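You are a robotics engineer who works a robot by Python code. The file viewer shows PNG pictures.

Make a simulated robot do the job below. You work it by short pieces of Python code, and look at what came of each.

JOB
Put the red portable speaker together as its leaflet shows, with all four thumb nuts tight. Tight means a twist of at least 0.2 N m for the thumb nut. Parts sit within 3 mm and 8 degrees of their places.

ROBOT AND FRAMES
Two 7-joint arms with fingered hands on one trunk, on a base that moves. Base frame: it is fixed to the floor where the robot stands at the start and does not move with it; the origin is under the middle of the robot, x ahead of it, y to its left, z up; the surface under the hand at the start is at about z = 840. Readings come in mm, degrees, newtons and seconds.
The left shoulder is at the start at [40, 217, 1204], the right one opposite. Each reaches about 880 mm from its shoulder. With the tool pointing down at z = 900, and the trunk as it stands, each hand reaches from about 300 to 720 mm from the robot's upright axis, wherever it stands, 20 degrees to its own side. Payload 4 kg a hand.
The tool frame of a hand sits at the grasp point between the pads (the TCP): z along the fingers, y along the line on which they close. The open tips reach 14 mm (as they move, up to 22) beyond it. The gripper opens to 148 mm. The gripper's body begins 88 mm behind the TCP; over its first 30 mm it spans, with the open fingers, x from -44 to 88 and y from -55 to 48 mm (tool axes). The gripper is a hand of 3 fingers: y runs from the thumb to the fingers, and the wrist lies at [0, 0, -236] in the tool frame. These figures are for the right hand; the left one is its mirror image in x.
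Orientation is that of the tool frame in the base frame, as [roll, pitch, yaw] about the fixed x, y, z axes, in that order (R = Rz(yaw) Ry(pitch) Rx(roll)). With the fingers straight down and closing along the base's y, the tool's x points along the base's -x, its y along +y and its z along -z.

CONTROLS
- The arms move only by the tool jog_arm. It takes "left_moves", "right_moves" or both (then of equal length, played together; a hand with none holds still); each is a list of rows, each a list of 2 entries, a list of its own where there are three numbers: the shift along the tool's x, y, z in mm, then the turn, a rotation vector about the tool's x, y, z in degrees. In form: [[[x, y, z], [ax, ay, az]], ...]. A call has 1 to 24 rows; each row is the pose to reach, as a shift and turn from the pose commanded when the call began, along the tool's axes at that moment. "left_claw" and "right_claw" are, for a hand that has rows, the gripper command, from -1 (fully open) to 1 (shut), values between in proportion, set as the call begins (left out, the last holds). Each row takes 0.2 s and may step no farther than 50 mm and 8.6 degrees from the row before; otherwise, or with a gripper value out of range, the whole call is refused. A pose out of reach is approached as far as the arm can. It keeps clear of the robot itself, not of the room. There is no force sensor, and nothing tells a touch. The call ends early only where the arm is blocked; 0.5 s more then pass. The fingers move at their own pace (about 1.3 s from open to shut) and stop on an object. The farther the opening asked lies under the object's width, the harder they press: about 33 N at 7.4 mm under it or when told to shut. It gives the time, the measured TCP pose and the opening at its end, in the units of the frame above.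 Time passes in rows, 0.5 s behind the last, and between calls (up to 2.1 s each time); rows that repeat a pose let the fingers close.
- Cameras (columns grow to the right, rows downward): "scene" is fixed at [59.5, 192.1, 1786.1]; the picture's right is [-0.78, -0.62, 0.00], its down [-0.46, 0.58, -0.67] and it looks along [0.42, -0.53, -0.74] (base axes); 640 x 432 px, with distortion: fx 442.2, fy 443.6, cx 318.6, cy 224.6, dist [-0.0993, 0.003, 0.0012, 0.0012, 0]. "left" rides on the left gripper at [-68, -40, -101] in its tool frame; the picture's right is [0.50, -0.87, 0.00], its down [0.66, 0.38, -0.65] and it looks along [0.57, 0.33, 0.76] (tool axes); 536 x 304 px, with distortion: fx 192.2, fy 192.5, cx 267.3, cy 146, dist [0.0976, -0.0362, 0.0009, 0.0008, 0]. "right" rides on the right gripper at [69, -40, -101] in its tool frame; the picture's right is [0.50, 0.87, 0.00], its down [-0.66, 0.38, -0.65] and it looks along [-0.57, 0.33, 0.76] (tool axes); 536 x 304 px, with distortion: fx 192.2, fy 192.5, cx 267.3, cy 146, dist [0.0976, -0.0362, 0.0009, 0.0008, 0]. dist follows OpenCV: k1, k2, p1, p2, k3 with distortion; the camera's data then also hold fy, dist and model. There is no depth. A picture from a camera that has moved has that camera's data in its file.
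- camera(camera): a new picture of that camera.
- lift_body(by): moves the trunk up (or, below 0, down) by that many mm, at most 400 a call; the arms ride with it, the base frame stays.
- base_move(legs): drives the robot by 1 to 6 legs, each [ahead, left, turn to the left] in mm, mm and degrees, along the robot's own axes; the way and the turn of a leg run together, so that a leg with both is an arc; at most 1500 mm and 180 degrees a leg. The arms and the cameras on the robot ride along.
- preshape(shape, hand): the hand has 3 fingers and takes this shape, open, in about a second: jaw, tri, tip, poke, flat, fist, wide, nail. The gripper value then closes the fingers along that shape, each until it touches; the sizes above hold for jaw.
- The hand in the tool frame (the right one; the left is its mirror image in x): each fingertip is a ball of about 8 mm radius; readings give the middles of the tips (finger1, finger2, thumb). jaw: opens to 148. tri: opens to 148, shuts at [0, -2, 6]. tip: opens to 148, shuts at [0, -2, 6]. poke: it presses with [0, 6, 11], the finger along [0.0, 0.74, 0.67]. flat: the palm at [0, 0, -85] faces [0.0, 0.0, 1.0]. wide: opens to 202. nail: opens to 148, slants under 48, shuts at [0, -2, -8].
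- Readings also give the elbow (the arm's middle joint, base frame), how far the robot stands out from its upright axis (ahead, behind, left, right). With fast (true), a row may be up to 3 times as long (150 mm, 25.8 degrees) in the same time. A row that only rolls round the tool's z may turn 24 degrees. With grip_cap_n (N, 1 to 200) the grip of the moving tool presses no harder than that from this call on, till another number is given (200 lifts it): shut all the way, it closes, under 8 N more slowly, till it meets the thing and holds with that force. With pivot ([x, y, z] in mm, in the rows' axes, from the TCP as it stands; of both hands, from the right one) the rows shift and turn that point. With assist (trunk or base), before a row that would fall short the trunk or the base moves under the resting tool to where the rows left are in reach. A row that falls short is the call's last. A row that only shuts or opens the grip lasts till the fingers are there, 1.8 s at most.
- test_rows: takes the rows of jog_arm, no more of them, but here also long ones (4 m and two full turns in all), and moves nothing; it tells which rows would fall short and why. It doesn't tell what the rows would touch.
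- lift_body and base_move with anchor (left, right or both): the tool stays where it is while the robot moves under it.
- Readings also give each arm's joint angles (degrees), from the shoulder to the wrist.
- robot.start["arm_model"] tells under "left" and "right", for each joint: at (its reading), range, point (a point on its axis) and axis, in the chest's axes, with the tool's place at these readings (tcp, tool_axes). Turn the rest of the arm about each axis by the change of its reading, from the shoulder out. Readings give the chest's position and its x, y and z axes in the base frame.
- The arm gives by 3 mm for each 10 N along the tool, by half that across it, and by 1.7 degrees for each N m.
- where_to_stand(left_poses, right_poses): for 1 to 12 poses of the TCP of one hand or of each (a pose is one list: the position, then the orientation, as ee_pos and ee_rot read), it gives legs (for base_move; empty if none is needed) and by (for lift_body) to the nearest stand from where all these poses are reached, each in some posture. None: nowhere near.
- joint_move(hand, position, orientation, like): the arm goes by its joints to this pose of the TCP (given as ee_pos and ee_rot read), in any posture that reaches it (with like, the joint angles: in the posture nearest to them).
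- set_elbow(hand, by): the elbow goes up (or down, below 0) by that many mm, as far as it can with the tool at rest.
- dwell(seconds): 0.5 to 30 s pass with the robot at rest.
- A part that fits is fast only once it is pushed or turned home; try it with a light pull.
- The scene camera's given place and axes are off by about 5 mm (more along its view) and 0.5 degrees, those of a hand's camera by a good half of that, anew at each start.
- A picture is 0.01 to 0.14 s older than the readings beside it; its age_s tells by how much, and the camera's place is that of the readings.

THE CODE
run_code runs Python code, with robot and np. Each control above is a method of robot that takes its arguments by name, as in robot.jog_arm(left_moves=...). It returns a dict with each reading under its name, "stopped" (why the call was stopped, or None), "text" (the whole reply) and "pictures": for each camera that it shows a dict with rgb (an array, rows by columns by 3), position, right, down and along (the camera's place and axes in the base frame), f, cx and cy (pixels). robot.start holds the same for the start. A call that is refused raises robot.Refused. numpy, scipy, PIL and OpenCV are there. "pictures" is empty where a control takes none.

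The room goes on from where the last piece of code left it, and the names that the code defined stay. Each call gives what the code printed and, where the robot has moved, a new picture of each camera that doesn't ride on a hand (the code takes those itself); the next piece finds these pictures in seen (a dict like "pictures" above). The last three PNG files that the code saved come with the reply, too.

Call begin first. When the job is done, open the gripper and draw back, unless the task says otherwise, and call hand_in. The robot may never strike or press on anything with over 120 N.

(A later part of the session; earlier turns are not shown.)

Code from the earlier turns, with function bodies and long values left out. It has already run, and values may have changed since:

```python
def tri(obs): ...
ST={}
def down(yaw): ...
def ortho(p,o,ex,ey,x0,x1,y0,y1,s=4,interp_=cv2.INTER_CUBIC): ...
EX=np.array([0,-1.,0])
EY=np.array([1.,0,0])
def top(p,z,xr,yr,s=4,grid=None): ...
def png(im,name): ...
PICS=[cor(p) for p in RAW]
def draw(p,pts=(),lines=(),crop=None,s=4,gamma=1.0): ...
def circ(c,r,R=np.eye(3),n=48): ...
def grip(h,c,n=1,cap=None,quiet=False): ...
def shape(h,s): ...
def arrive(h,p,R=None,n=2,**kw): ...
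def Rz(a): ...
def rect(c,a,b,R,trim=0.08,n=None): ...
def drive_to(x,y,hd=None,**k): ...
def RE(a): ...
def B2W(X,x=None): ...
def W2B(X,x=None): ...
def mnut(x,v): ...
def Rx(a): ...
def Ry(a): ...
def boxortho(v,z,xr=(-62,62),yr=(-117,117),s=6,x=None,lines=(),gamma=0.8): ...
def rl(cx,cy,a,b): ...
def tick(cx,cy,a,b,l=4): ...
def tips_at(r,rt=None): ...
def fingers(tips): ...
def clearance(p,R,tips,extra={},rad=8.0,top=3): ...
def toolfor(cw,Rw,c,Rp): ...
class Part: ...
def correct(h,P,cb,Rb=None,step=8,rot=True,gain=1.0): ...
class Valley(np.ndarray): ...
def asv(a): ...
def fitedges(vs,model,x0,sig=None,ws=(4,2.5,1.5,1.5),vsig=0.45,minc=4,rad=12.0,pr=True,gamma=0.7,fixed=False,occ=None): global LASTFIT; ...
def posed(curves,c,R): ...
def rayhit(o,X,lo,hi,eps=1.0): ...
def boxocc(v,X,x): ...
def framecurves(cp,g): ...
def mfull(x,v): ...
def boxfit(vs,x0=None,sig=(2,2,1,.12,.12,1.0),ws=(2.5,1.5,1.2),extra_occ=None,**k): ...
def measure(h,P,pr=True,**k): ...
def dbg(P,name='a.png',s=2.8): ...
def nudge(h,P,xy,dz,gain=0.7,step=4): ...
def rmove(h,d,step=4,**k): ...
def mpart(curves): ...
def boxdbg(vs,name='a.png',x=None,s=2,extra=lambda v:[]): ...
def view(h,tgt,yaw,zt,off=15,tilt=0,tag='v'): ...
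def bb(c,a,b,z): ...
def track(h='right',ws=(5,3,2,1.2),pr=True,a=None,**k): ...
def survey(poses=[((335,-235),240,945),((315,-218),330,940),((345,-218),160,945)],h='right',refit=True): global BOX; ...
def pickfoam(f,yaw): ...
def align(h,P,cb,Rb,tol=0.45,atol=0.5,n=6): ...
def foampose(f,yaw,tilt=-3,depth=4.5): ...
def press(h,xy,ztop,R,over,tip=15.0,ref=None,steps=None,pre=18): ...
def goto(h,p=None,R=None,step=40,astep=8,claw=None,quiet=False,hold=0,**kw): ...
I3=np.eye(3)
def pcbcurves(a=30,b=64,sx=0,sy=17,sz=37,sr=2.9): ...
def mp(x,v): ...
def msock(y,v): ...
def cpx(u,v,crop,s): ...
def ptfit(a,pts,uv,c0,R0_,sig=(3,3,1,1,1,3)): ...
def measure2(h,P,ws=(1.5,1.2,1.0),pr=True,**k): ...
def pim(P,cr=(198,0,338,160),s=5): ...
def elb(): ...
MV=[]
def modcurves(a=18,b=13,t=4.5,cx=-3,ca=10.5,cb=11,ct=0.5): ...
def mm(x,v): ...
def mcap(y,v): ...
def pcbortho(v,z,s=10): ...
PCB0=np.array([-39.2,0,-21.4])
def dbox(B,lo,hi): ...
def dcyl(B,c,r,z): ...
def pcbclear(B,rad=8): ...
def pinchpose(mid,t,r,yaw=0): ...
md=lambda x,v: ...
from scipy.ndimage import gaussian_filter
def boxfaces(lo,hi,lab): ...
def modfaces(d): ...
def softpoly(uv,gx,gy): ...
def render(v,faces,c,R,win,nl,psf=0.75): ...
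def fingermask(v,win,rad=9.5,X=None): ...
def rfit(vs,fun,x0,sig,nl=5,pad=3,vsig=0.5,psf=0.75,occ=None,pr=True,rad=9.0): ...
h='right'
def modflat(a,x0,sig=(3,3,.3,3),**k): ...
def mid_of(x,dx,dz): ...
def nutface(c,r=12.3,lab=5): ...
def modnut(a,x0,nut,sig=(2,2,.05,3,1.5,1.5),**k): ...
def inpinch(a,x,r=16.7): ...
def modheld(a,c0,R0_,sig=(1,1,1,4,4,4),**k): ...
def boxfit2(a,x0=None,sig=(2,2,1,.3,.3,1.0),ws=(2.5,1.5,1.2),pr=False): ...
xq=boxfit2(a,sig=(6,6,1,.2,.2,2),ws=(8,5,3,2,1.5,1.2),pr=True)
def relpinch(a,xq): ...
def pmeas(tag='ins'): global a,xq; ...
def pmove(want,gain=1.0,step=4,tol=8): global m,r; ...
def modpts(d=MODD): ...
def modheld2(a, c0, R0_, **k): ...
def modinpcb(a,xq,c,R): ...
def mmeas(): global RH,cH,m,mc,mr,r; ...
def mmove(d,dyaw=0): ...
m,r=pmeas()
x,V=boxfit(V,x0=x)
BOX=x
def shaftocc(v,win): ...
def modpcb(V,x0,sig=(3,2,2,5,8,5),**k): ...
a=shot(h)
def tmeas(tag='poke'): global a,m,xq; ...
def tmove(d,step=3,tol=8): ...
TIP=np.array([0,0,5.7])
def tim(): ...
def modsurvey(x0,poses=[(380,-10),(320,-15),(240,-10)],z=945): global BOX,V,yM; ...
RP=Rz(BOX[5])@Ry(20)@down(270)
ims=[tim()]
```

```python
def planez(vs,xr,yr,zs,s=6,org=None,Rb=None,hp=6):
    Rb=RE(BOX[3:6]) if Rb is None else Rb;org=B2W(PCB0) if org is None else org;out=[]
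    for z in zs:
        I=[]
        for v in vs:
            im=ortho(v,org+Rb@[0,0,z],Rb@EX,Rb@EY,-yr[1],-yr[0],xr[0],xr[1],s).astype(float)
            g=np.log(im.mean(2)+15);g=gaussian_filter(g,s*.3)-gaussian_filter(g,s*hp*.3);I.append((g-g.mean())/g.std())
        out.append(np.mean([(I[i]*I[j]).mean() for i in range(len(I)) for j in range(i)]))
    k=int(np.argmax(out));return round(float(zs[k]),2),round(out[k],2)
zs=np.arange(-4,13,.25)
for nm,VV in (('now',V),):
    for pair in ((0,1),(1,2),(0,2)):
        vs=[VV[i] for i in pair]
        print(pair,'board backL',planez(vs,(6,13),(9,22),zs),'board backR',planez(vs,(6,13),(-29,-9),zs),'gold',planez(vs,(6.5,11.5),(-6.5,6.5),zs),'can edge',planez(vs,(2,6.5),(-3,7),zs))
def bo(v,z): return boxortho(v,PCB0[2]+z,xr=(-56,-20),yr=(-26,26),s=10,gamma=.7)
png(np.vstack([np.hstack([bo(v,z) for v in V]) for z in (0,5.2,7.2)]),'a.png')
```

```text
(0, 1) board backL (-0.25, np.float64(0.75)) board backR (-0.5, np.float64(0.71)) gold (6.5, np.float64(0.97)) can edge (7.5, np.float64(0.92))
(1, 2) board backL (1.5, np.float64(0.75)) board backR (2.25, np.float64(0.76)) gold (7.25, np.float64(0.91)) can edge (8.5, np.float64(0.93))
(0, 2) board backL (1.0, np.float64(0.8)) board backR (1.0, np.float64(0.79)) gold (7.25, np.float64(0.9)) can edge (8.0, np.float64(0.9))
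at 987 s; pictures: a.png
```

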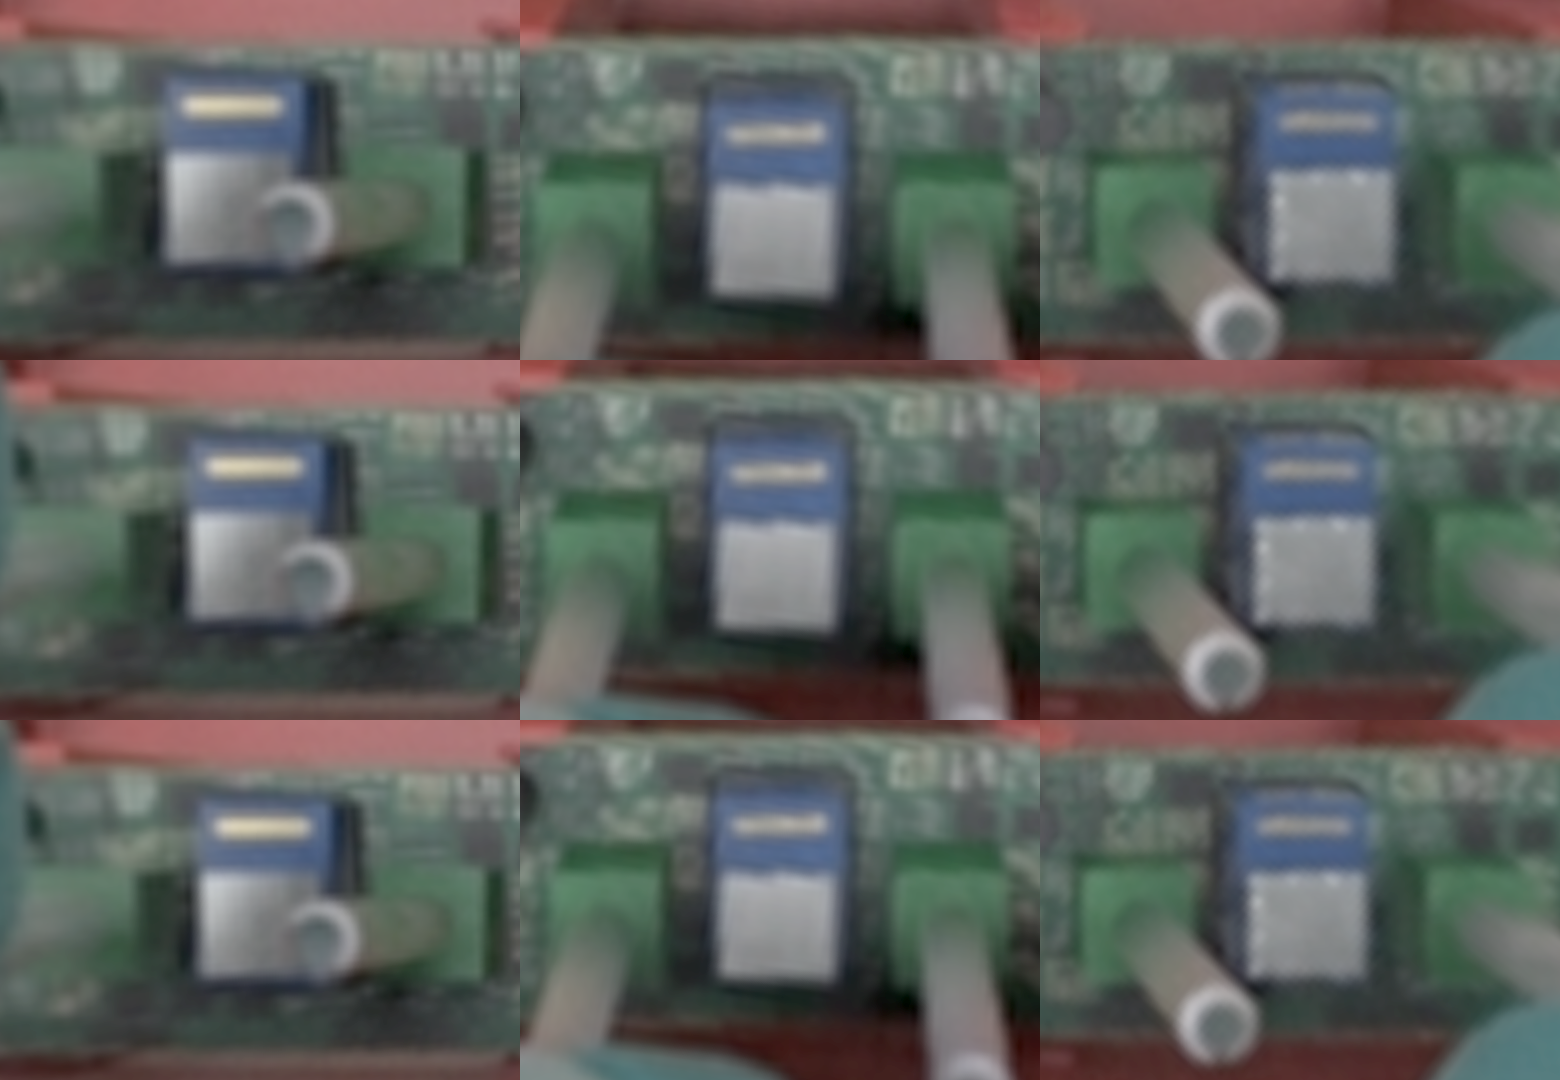

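```python
RP=Rz(BOX[5])@Ry(20)@down(270)
goto(h,B2W(PCB0+[6,0,60])-RP@TIP,RP,quiet=True)
arrive(h,B2W(PCB0+[5.5,0,30])-RP@TIP,RP,n=1,step=10);tmeas()
tmove((np.array([5.5,-0.5,20])-m)*[.8,.4,1],step=4)
for dz in (-3,-3,-3,-3):
    tmove([0,0,dz],step=2,tol=20);print('   true tip',W2B(a['tp']+a['tR']@a['tips'][2],xq)-PCB0)
tmove([0,0,10],step=3,tol=20);tmove([0,0,20],step=8)
modsurvey([2.5,0,1,0,0,0],poses=[(240,12),(320,8),(380,12)],z=935)
for pair in ((0,1),(1,2),(0,2)):
    vs=[V[i] for i in pair]
    print(pair,'board backL',planez(vs,(6,13),(9,22),zs),'board backR',planez(vs,(6,13),(-29,-9),zs),'gold',planez(vs,(6.5,11.5),(-6.5,6.5),zs),'can edge',planez(vs,(2,6.5),(-3,7),zs))
```

```text
arrive right [ 292.6 -222.1  917. ] err [ 0.  -0.3  1.5] [-0.3 -0.2 -0.1] q [  90.   23.  -93.  106. -106.  109.   49.]
tip in pcb [ 5.88 -0.71 30.63] lag [ 0.  -0.3  1.5] box d [-0.4  0.3  0.6] [0.3 0.1 5.1]
tip in pcb [ 6.04  0.99 19.24] lag [ 1.  -0.2  0.7] box d [ 0.2 -1.1  0.6] [0.3 0.1 5.1]
tip in pcb [ 5.91  0.93 16.66] lag [0.1 0.5 0.9] box d [-0.6 -0.4  0.3] [0.3 0.1 5.1]
   true tip [ 6.   0.6 17.3]
tip in pcb [ 6.86  0.79 14.91] lag [ 1.4 -0.8  1.4] box d [-0.2 -1.5 -0.5] [-0.4  3.2  5.1]
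   true tip [ 4.   1.2 16.5]
tip in pcb [ 6.95  0.89 13.97] lag [ 1.7 -0.6  4.5] box d [-0.  -1.3  0.6] [0.1 3.  3.5]
   true tip [ 4.9  0.8 17. ]
tip in pcb [ 7.66 -0.72 13.83] lag [ 2.2 -1.1  6.2] box d [-0.1 -0.2 -0.4] [0.1 3.  3.5]
   true tip [ 5.6 -0.8 16.9]
tip in pcb [ 5.04  0.96 20.31] lag [-0.1 -0.2  2.9] box d [ 0.  -1.1 -0.2] [-0.1 -4.3  7.7]
tip in pcb [ 6.41 -0.94 36.26] lag [ 1.3  0.3 -1.6] box d [ 0.1  1.2 -0.5] [ 0.3 -1.1  6.4]
445 [ 290. -286. 1036.] [  93.   22.  -90.  123. -122.  109.   95.]
446 [ 355. -233. 1036.] [ 101.   23.  -99.  126. -114.   97.   21.]
447 [ 328. -173. 1036.] [ 106.   24. -105.  126. -109.   89.  -37.]
box d [ 0.2  0.5  0.5 -0.   0.  -0. ]
fit [-38.9    0.15 -21.62   1.06  -0.28  -0.26] sd [0.07 0.46 0.18 0.66 0.13 0.25] n 112 med px 0.25
rfit [ 3.04  0.04  2.1   0.87 -2.7  -0.5 ] sd [0.07 0.08 0.15 0.49 0.36 0.17] rms 11.2
rel pcb [ 2.7 -0.1  2.3]
(0, 1) board backL (0.75, np.float64(0.75)) board backR (0.25, np.float64(0.71)) gold (6.5, np.float64(0.96)) can edge (7.5, np.float64(0.94))
(1, 2) board backL (2.0, np.float64(0.8)) board backR (2.5, np.float64(0.77)) gold (7.25, np.float64(0.92)) can edge (8.5, np.float64(0.9))
(0, 2) board backL (1.5, np.float64(0.83)) board backR (1.0, np.float64(0.8)) gold (7.0, np.float64(0.9)) can edge (8.5, np.float64(0.91))
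at 1006 s; pictures: scene, b.png, a.png
```

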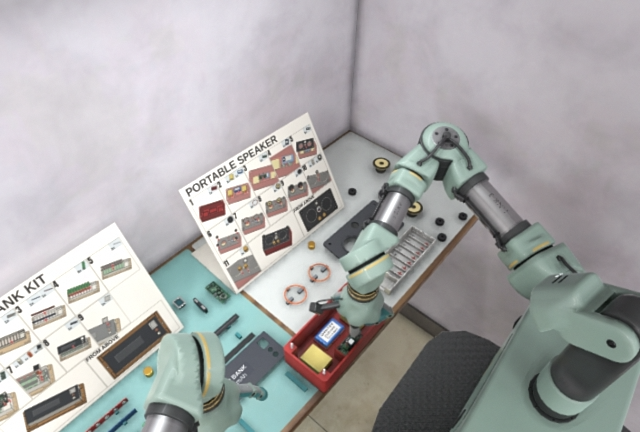

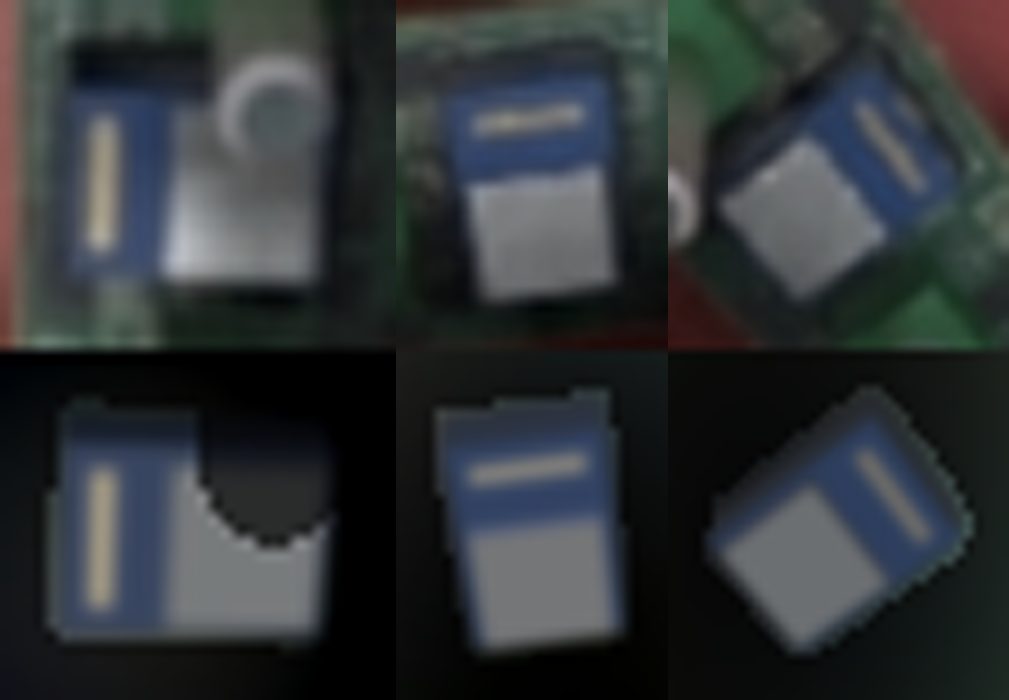

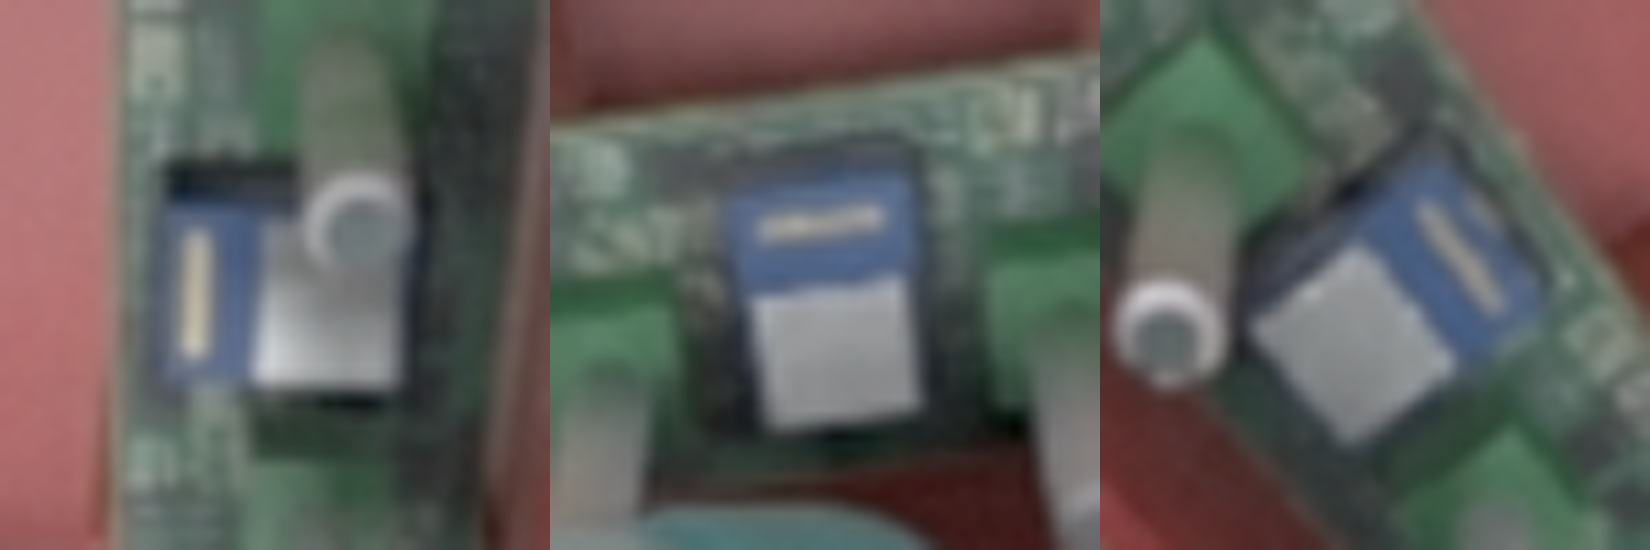

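```python
goto(h,[330,-300,1000],down(270),quiet=True);shape(h,'jaw')
drive_to(-60,-290,0)
BV=[view(h,t,yaw,z,off,tag='baf') for t,yaw,z,off in [((450,-527),150,950,15),((440,-527),240,965,25),((430,-527),330,950,20),((452,-470),150,925,15),((452,-585),150,925,15)]]
print(elb())
png(np.vstack([np.hstack([draw(v,s=1.5,gamma=.7) for v in r]) for r in (BV[:2],BV[2:4],[BV[4],BV[4]])]),'a.png')
```

```text
base [-59.2, -288.9, 0.2] stands [506.0, 276.0, 575.0, 469.0] None []
448 [ 389. -526. 1051.] [  94.   42.  -90.   96. -124.  112.  137.]
449 [ 440. -576. 1066.] [ 102.   41.  -99.  102. -115.  105.   57.]
450 [ 487. -526. 1051.] [ 108.   46. -110.  109. -109.   96.  -29.]
451 [ 392. -470. 1026.] [  91.   35.  -90.   95. -125.  111.  144.]
452 [ 393. -585. 1029.] [  92.   48.  -91.   93. -124.  110.  130.]
127
at 1029 s; pictures: scene, a.png
```

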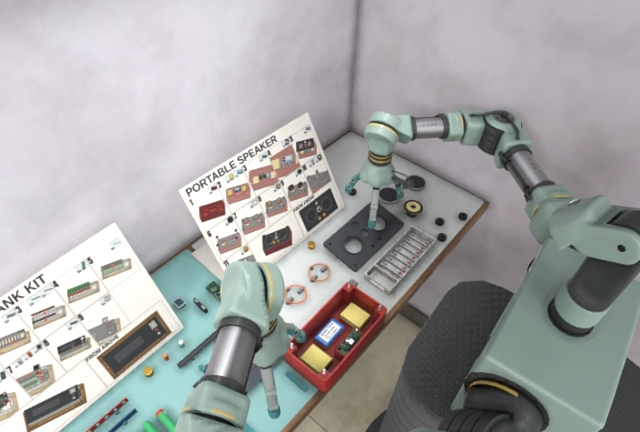

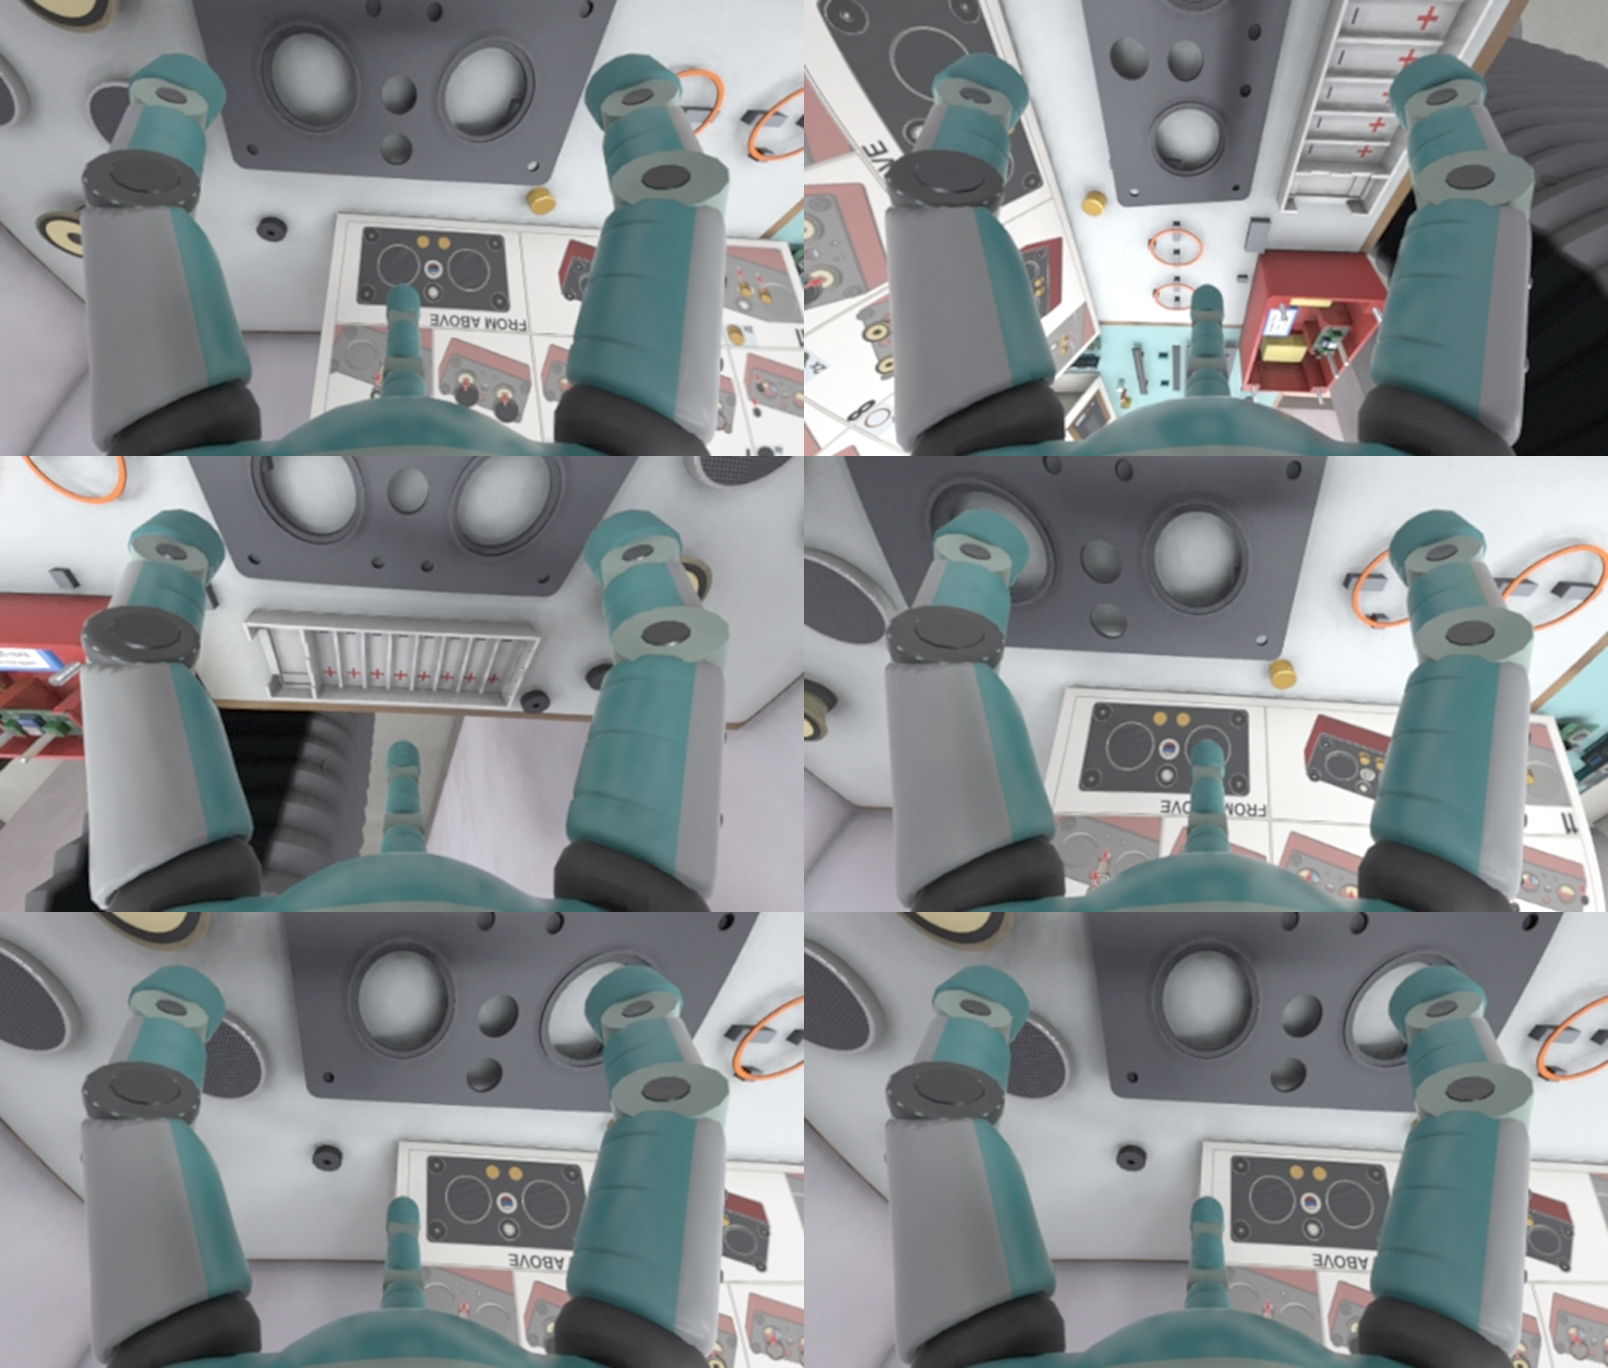

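```python
def mbaf0(x,v): return posed(rect([0,0,0],x[6],x[7],I3,n=24,trim=.08),x[:3],RE(x[3:6]))
ims=[]
x0=np.array([452,-527,853,0,-7,-3,120,230])
png(np.vstack([np.hstack([draw(v,lines=mbaf0(x0,v),s=1.5,gamma=.7) for v in r]) for r in (BV[:2],BV[2:4])]),'a.png')
o=[]
for uvs in [[(0,(533,166)),(1,(1134-804,192)),(3,(1261-804,639-456))],[(0,(252,150)),(4,(328,1077-912))],[(0,(586,9)),(1,(1236-804,188)),(2,(253,560-456)),(3,(1294-804,469-456))],[(0,(434,12)),(1,(1245-804,91)),(2,(378,563-456)),(3,(1124-804,472-456)),(4,(554,923-912))]]:
    X,e=tri([(BV[i],(np.array(uv)+.5)/1.5-.5) for i,uv in uvs]);print(X,e)
```

```text
[ 501.1 -431.9  863. ] [0.5, 0.2, 0.5]
[ 489.2 -632.2  863. ] [0.1, 0.1]
[ 412.4 -425.5  846.7] [0.3, 0.1, 0.3, 0.7]
[ 412.6 -509.7  848.8] [1.1, 0.5, 0.9, 0.5, 0.1]
at 1029 s; pictures: a.png
```

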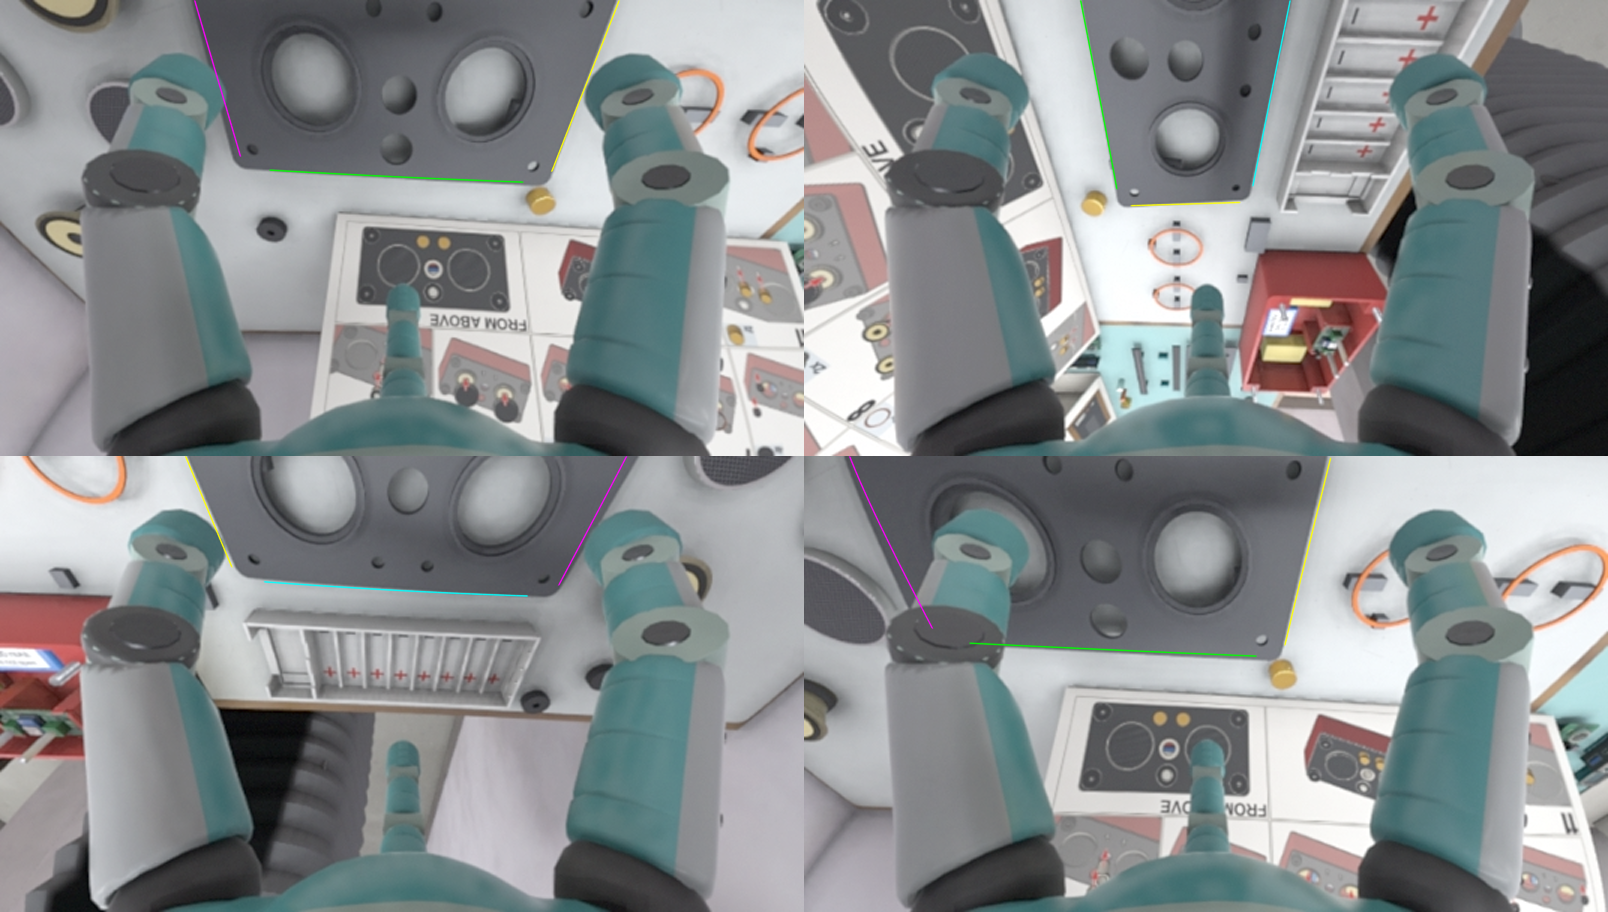

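```python
def bafcurves(a=120,b=230,hr=3.5,kx=-40,kr=3.8):
    return rect([0,0,0],a,b,I3,n=24,trim=.09)+[circ([sx*45,sy*100,0],hr,n=14) for sx in(-1,1) for sy in(-1,1)]+[circ([kx,sy*17,0],kr,n=14) for sy in(-1,1)]
mb=lambda x,v: posed(bafcurves(*x[6:]),x[:3],RE(x[3:6]))
xb,BVs=fitedges(BV,mb,[451,-528.8,855.5,0,-10.3,-3.5,120,230,3.5,-40,3.8],sig=(3,3,3,2,3,2,1,1,.5,1,.5),ws=(4,2.5,1.5,1.2))
def bafortho(v,x,z=0,s=5,xr=(-66,66),yr=(-122,122),gamma=.6,lines=()):
    return boxortho(v,z,xr=xr,yr=yr,s=s,x=np.r_[x[:6],BOX[6:]],gamma=gamma,lines=lines)
png(np.vstack([bafortho(BVs[i],xb,s=6) for i in (0,2)]),'a.png')
png(np.hstack([bafortho(BVs[3],xb,s=8,xr=(-45,55),yr=(10,105)),bafortho(BVs[4],xb,s=8,xr=(-45,55),yr=(-105,-10))]),'b.png')
```

```text
fit [ 450.67 -529.13  856.21    0.01  -10.39   -3.67  119.47  229.65    3.56  -39.94    4.26] sd [0.21 0.2  0.22 0.04 0.1  0.02 0.12 0.13 0.04 0.07 0.04] n 517 med px 0.10
at 1029 s; pictures: a.png, b.png
```

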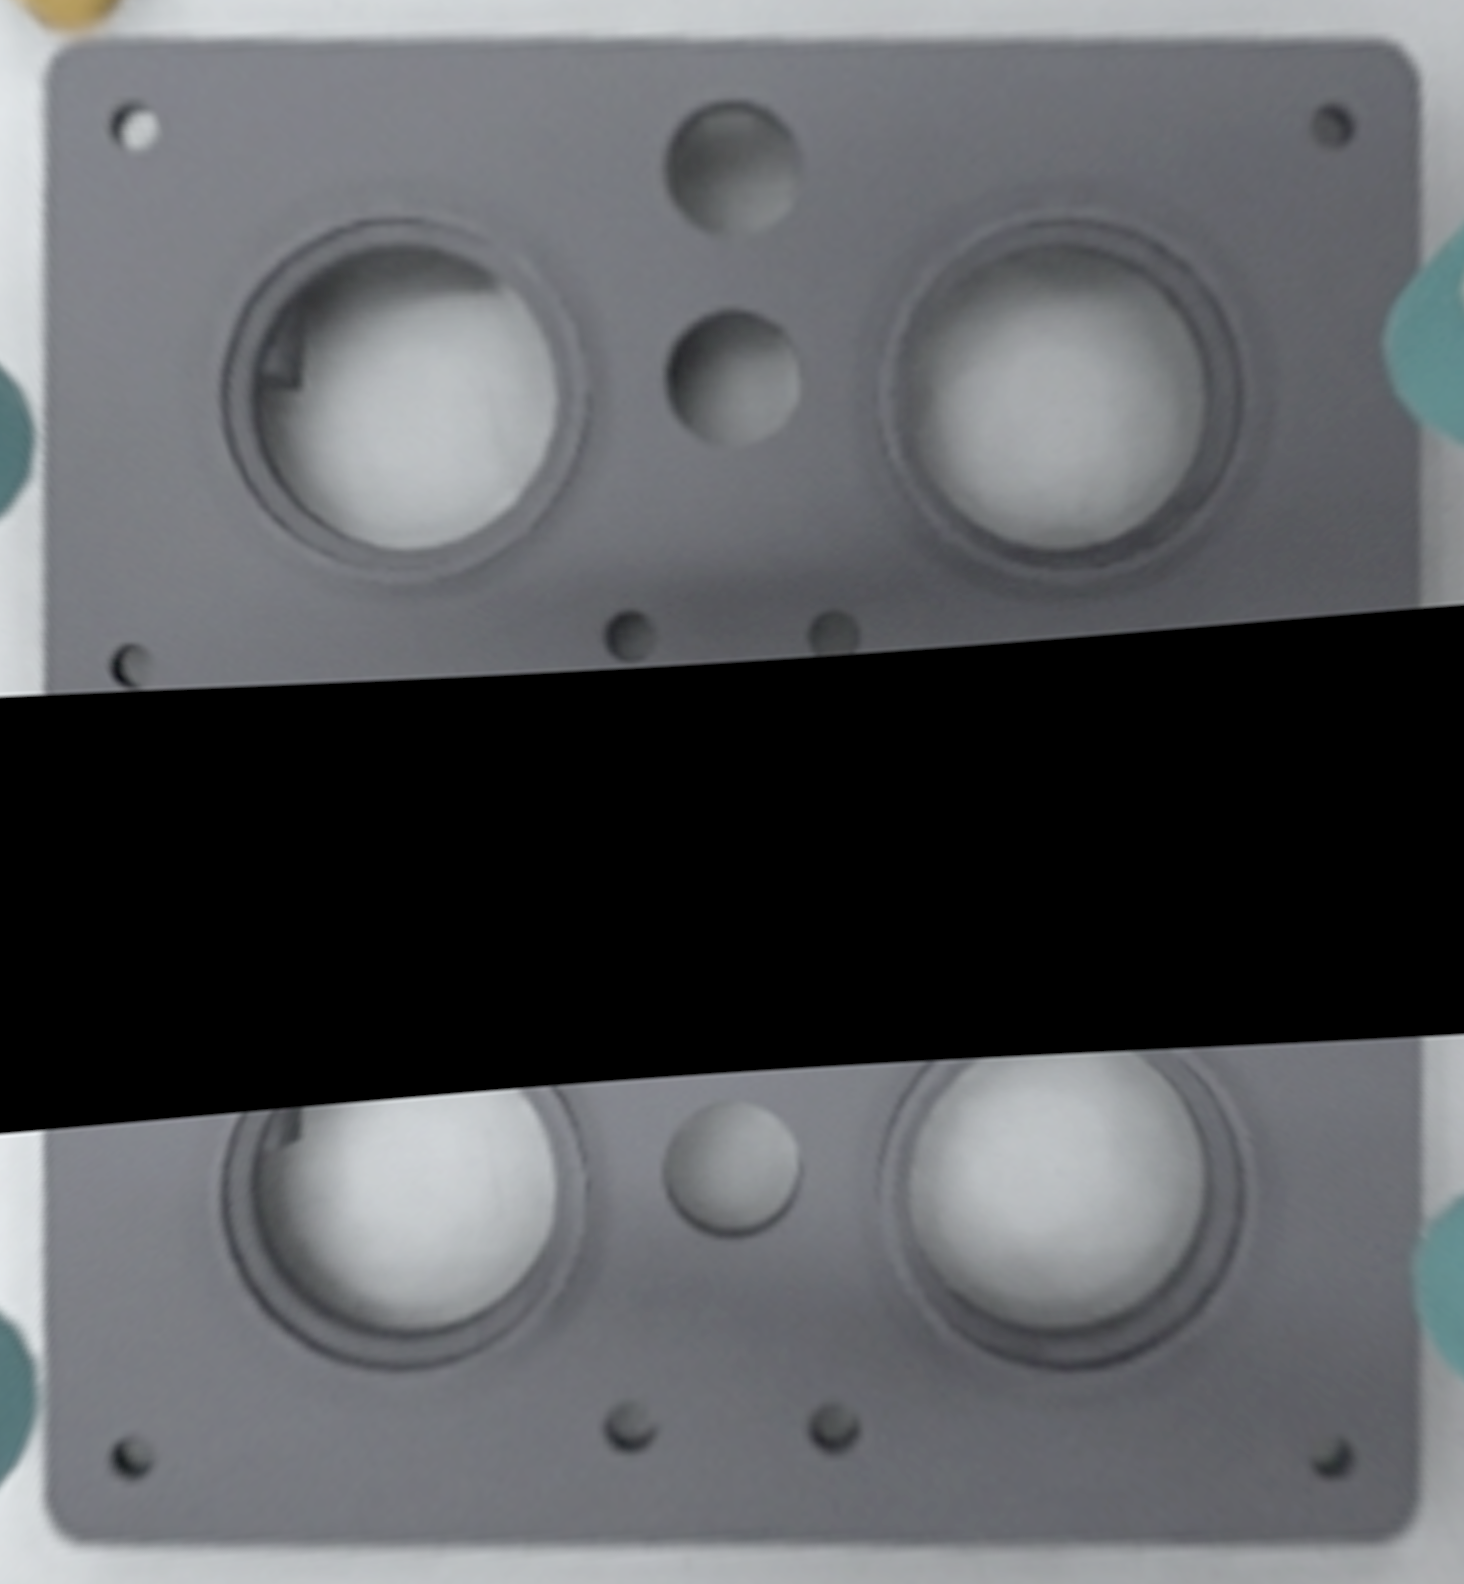

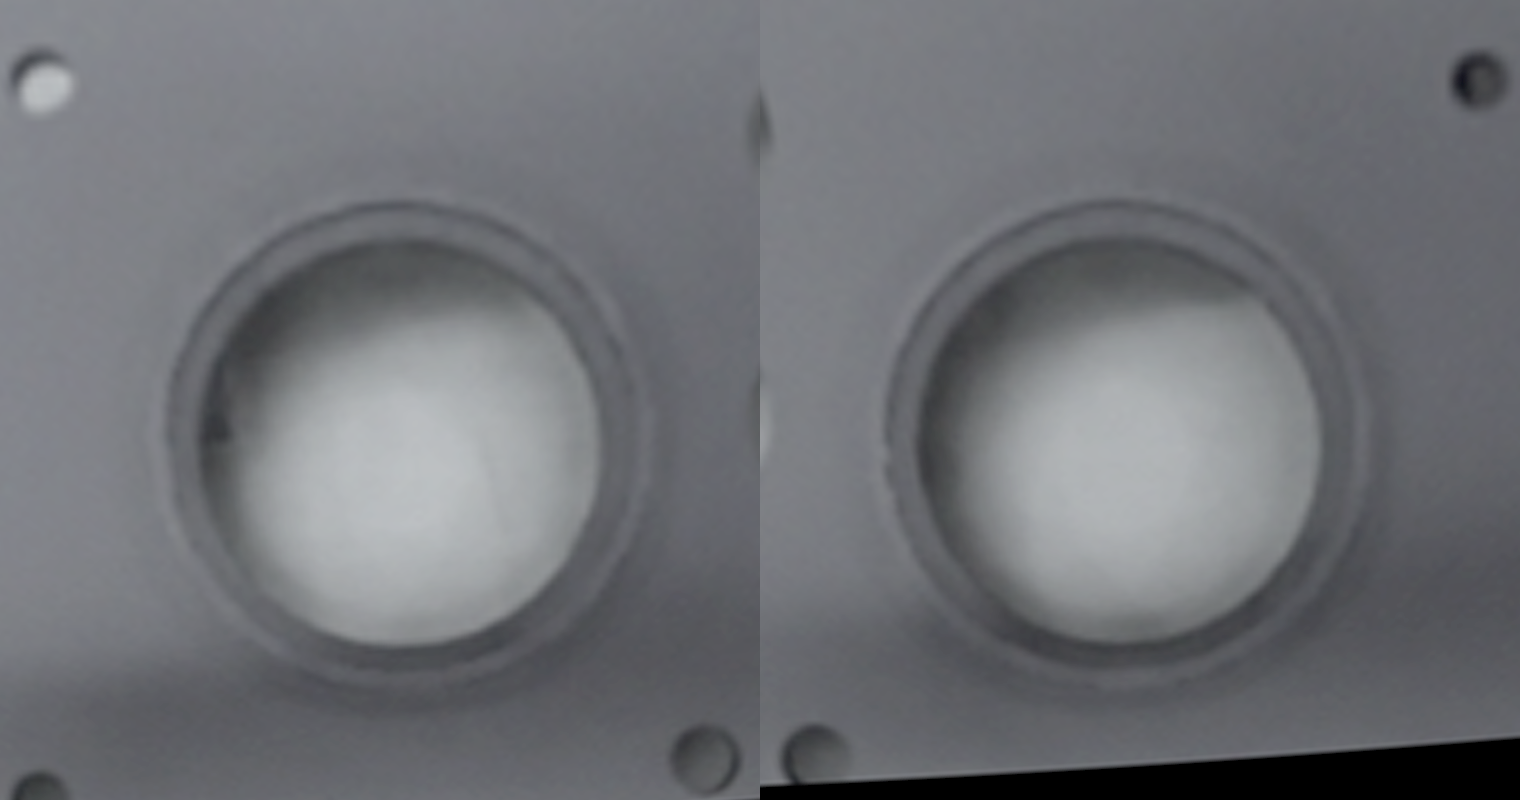

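```python
BAFC=bafcurves(119.6,229.7,3.55,-40,4.25)+[circ([3,0,0],11.4,n=24),circ([38,0,0],11.4,n=24)]
x,_=fitedges(BVs,lambda x,v: posed([circ([x[0],0,0],x[1],n=24),circ([x[2],0,0],x[3],n=24),circ([x[4],x[5],x[7]],x[6],n=40),circ([x[4],-x[5],x[7]],x[6],n=40)],xb[:3],RE(xb[3:6])),[3,11.4,38,11.4,0,55,25.3,0],sig=(1,1,1,1,1,1,1,1),ws=(2,1.5,1.2),fixed=True)
png(np.vstack([top(BVs[2],858,(330,420),(-660,-390),s=5,grid=20),top(BVs[2],839,(330,420),(-660,-390),s=5,grid=20),top(BVs[1],850,(470,560),(-660,-390),s=5,grid=20)]),'a.png')
png(np.vstack([draw(PICS[310],crop=(150,90,400,240),s=4,gamma=.6),draw(MV[0],crop=(150,150,400,290),s=4,gamma=.6)]),'b.png')
```

```text
fit [ 2.97 11.43 37.96 11.42 -0.01 54.87 25.39  0.24] sd [0.05 0.03 0.06 0.04 0.03 0.05 0.03 0.11] n 512 med px 0.13
at 1029 s; pictures: a.png, b.png
```

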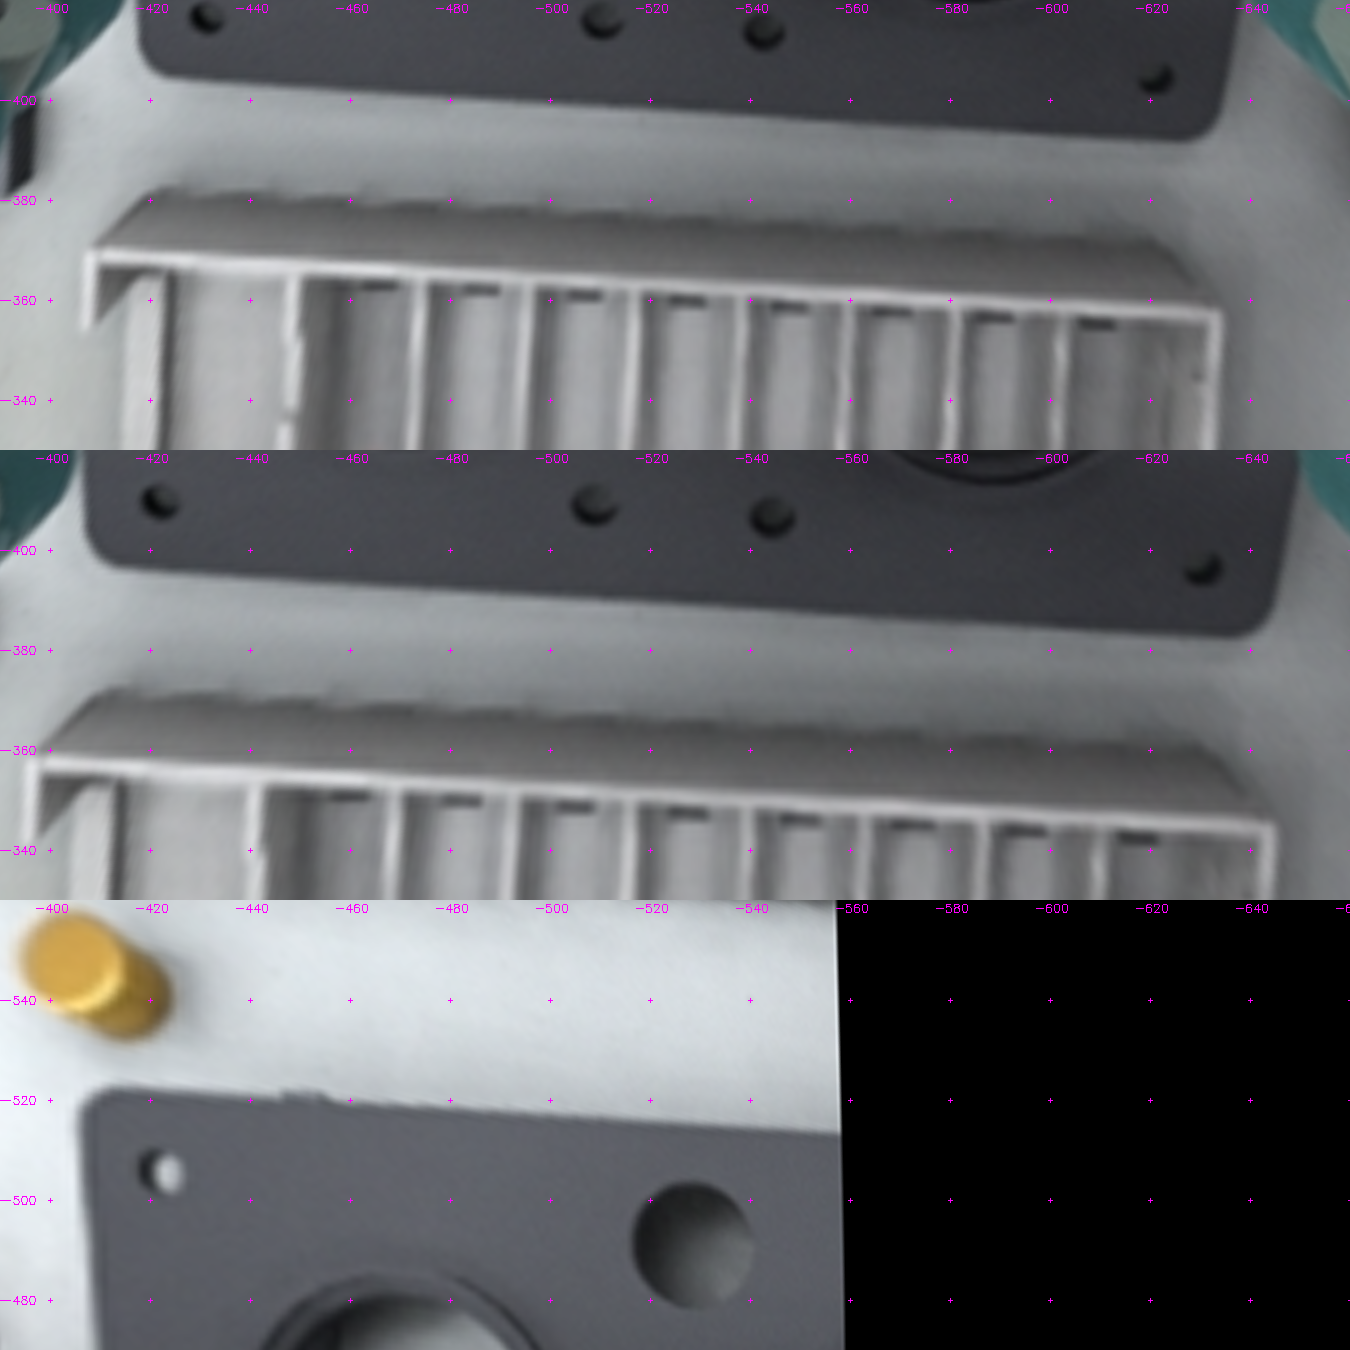

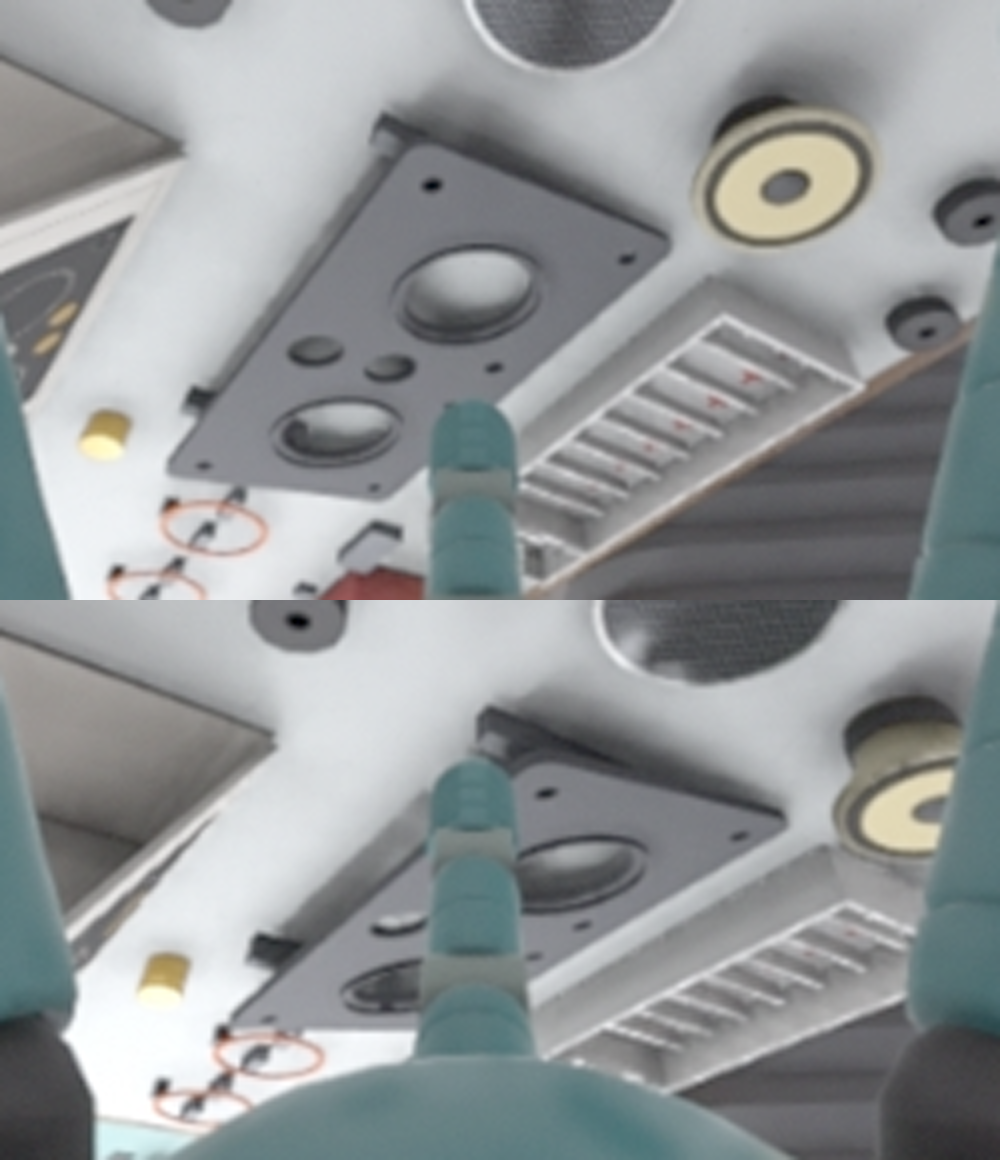

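```python
RBf=RE(xb[3:6])
goto(h,[430,-528,960],down(266.3),quiet=True);shape(h,'wide');grip(h,-0.755,n=3,cap=7)
t=np.array(ST['right_fingertips']);tz=t[:,2].mean()
RG=Rz(xb[5])@Ry(-8)@down(270)
def bpose(up): return xb[:3]+RBf@[-23.5,0,1.3]-RG@[0,0,tz]+RG@[0,0,-up]
print(((bpose(0)+t@RG.T)-xb[:3])@RBf,(bpose(0)+t@RG.T))
a=arrive(h,bpose(25),RG,n=1,step=15)
x,_=fitedges([a],lambda x,v:posed(BAFC,x[:3],RE(x[3:6])),xb[:6],sig=(2,2,1,.3,.3,1),ws=(3,2,1.2))
print(((a['tp']+a['tR']@[0,0,25]+t@a['tR'].T)-x[:3])@RE(x[3:6]))
png(draw(a,lines=posed(BAFC,x[:3],RE(x[3:6])),s=2.5,gamma=.7),'a.png')
```

```text
right wide claw -0.755 open 174.7 [[82.3, 47.6, -2.1], [-82.5, 47.8, -3.4], [0.3, -95.4, -2.5]]
[[-71.1 -82.3   2.7]
 [-71.2  82.5   4. ]
 [ 71.8  -0.3  -2.8]] [[ 375.1 -606.7  846.1]
 [ 385.3 -442.3  847.3]
 [ 521.6 -534.   866.4]]
arrive right [ 425.3 -526.6  875.2] err [ 1.1  0.8 -0.2] [ 0.1 -0.1  0. ] q [  93.   48. -104.  113. -127.   90.   44.]
fit [ 450.77 -529.01  856.29   -0.13  -10.63   -3.76] sd [0.05 0.07 0.09 0.05 0.09 0.05] n 166 med px 0.11
[[-70.  -81.6   2.2]
 [-70.5  83.1   4.2]
 [ 72.7   0.7  -3.5]]
at 1037 s; pictures: scene, a.png
```

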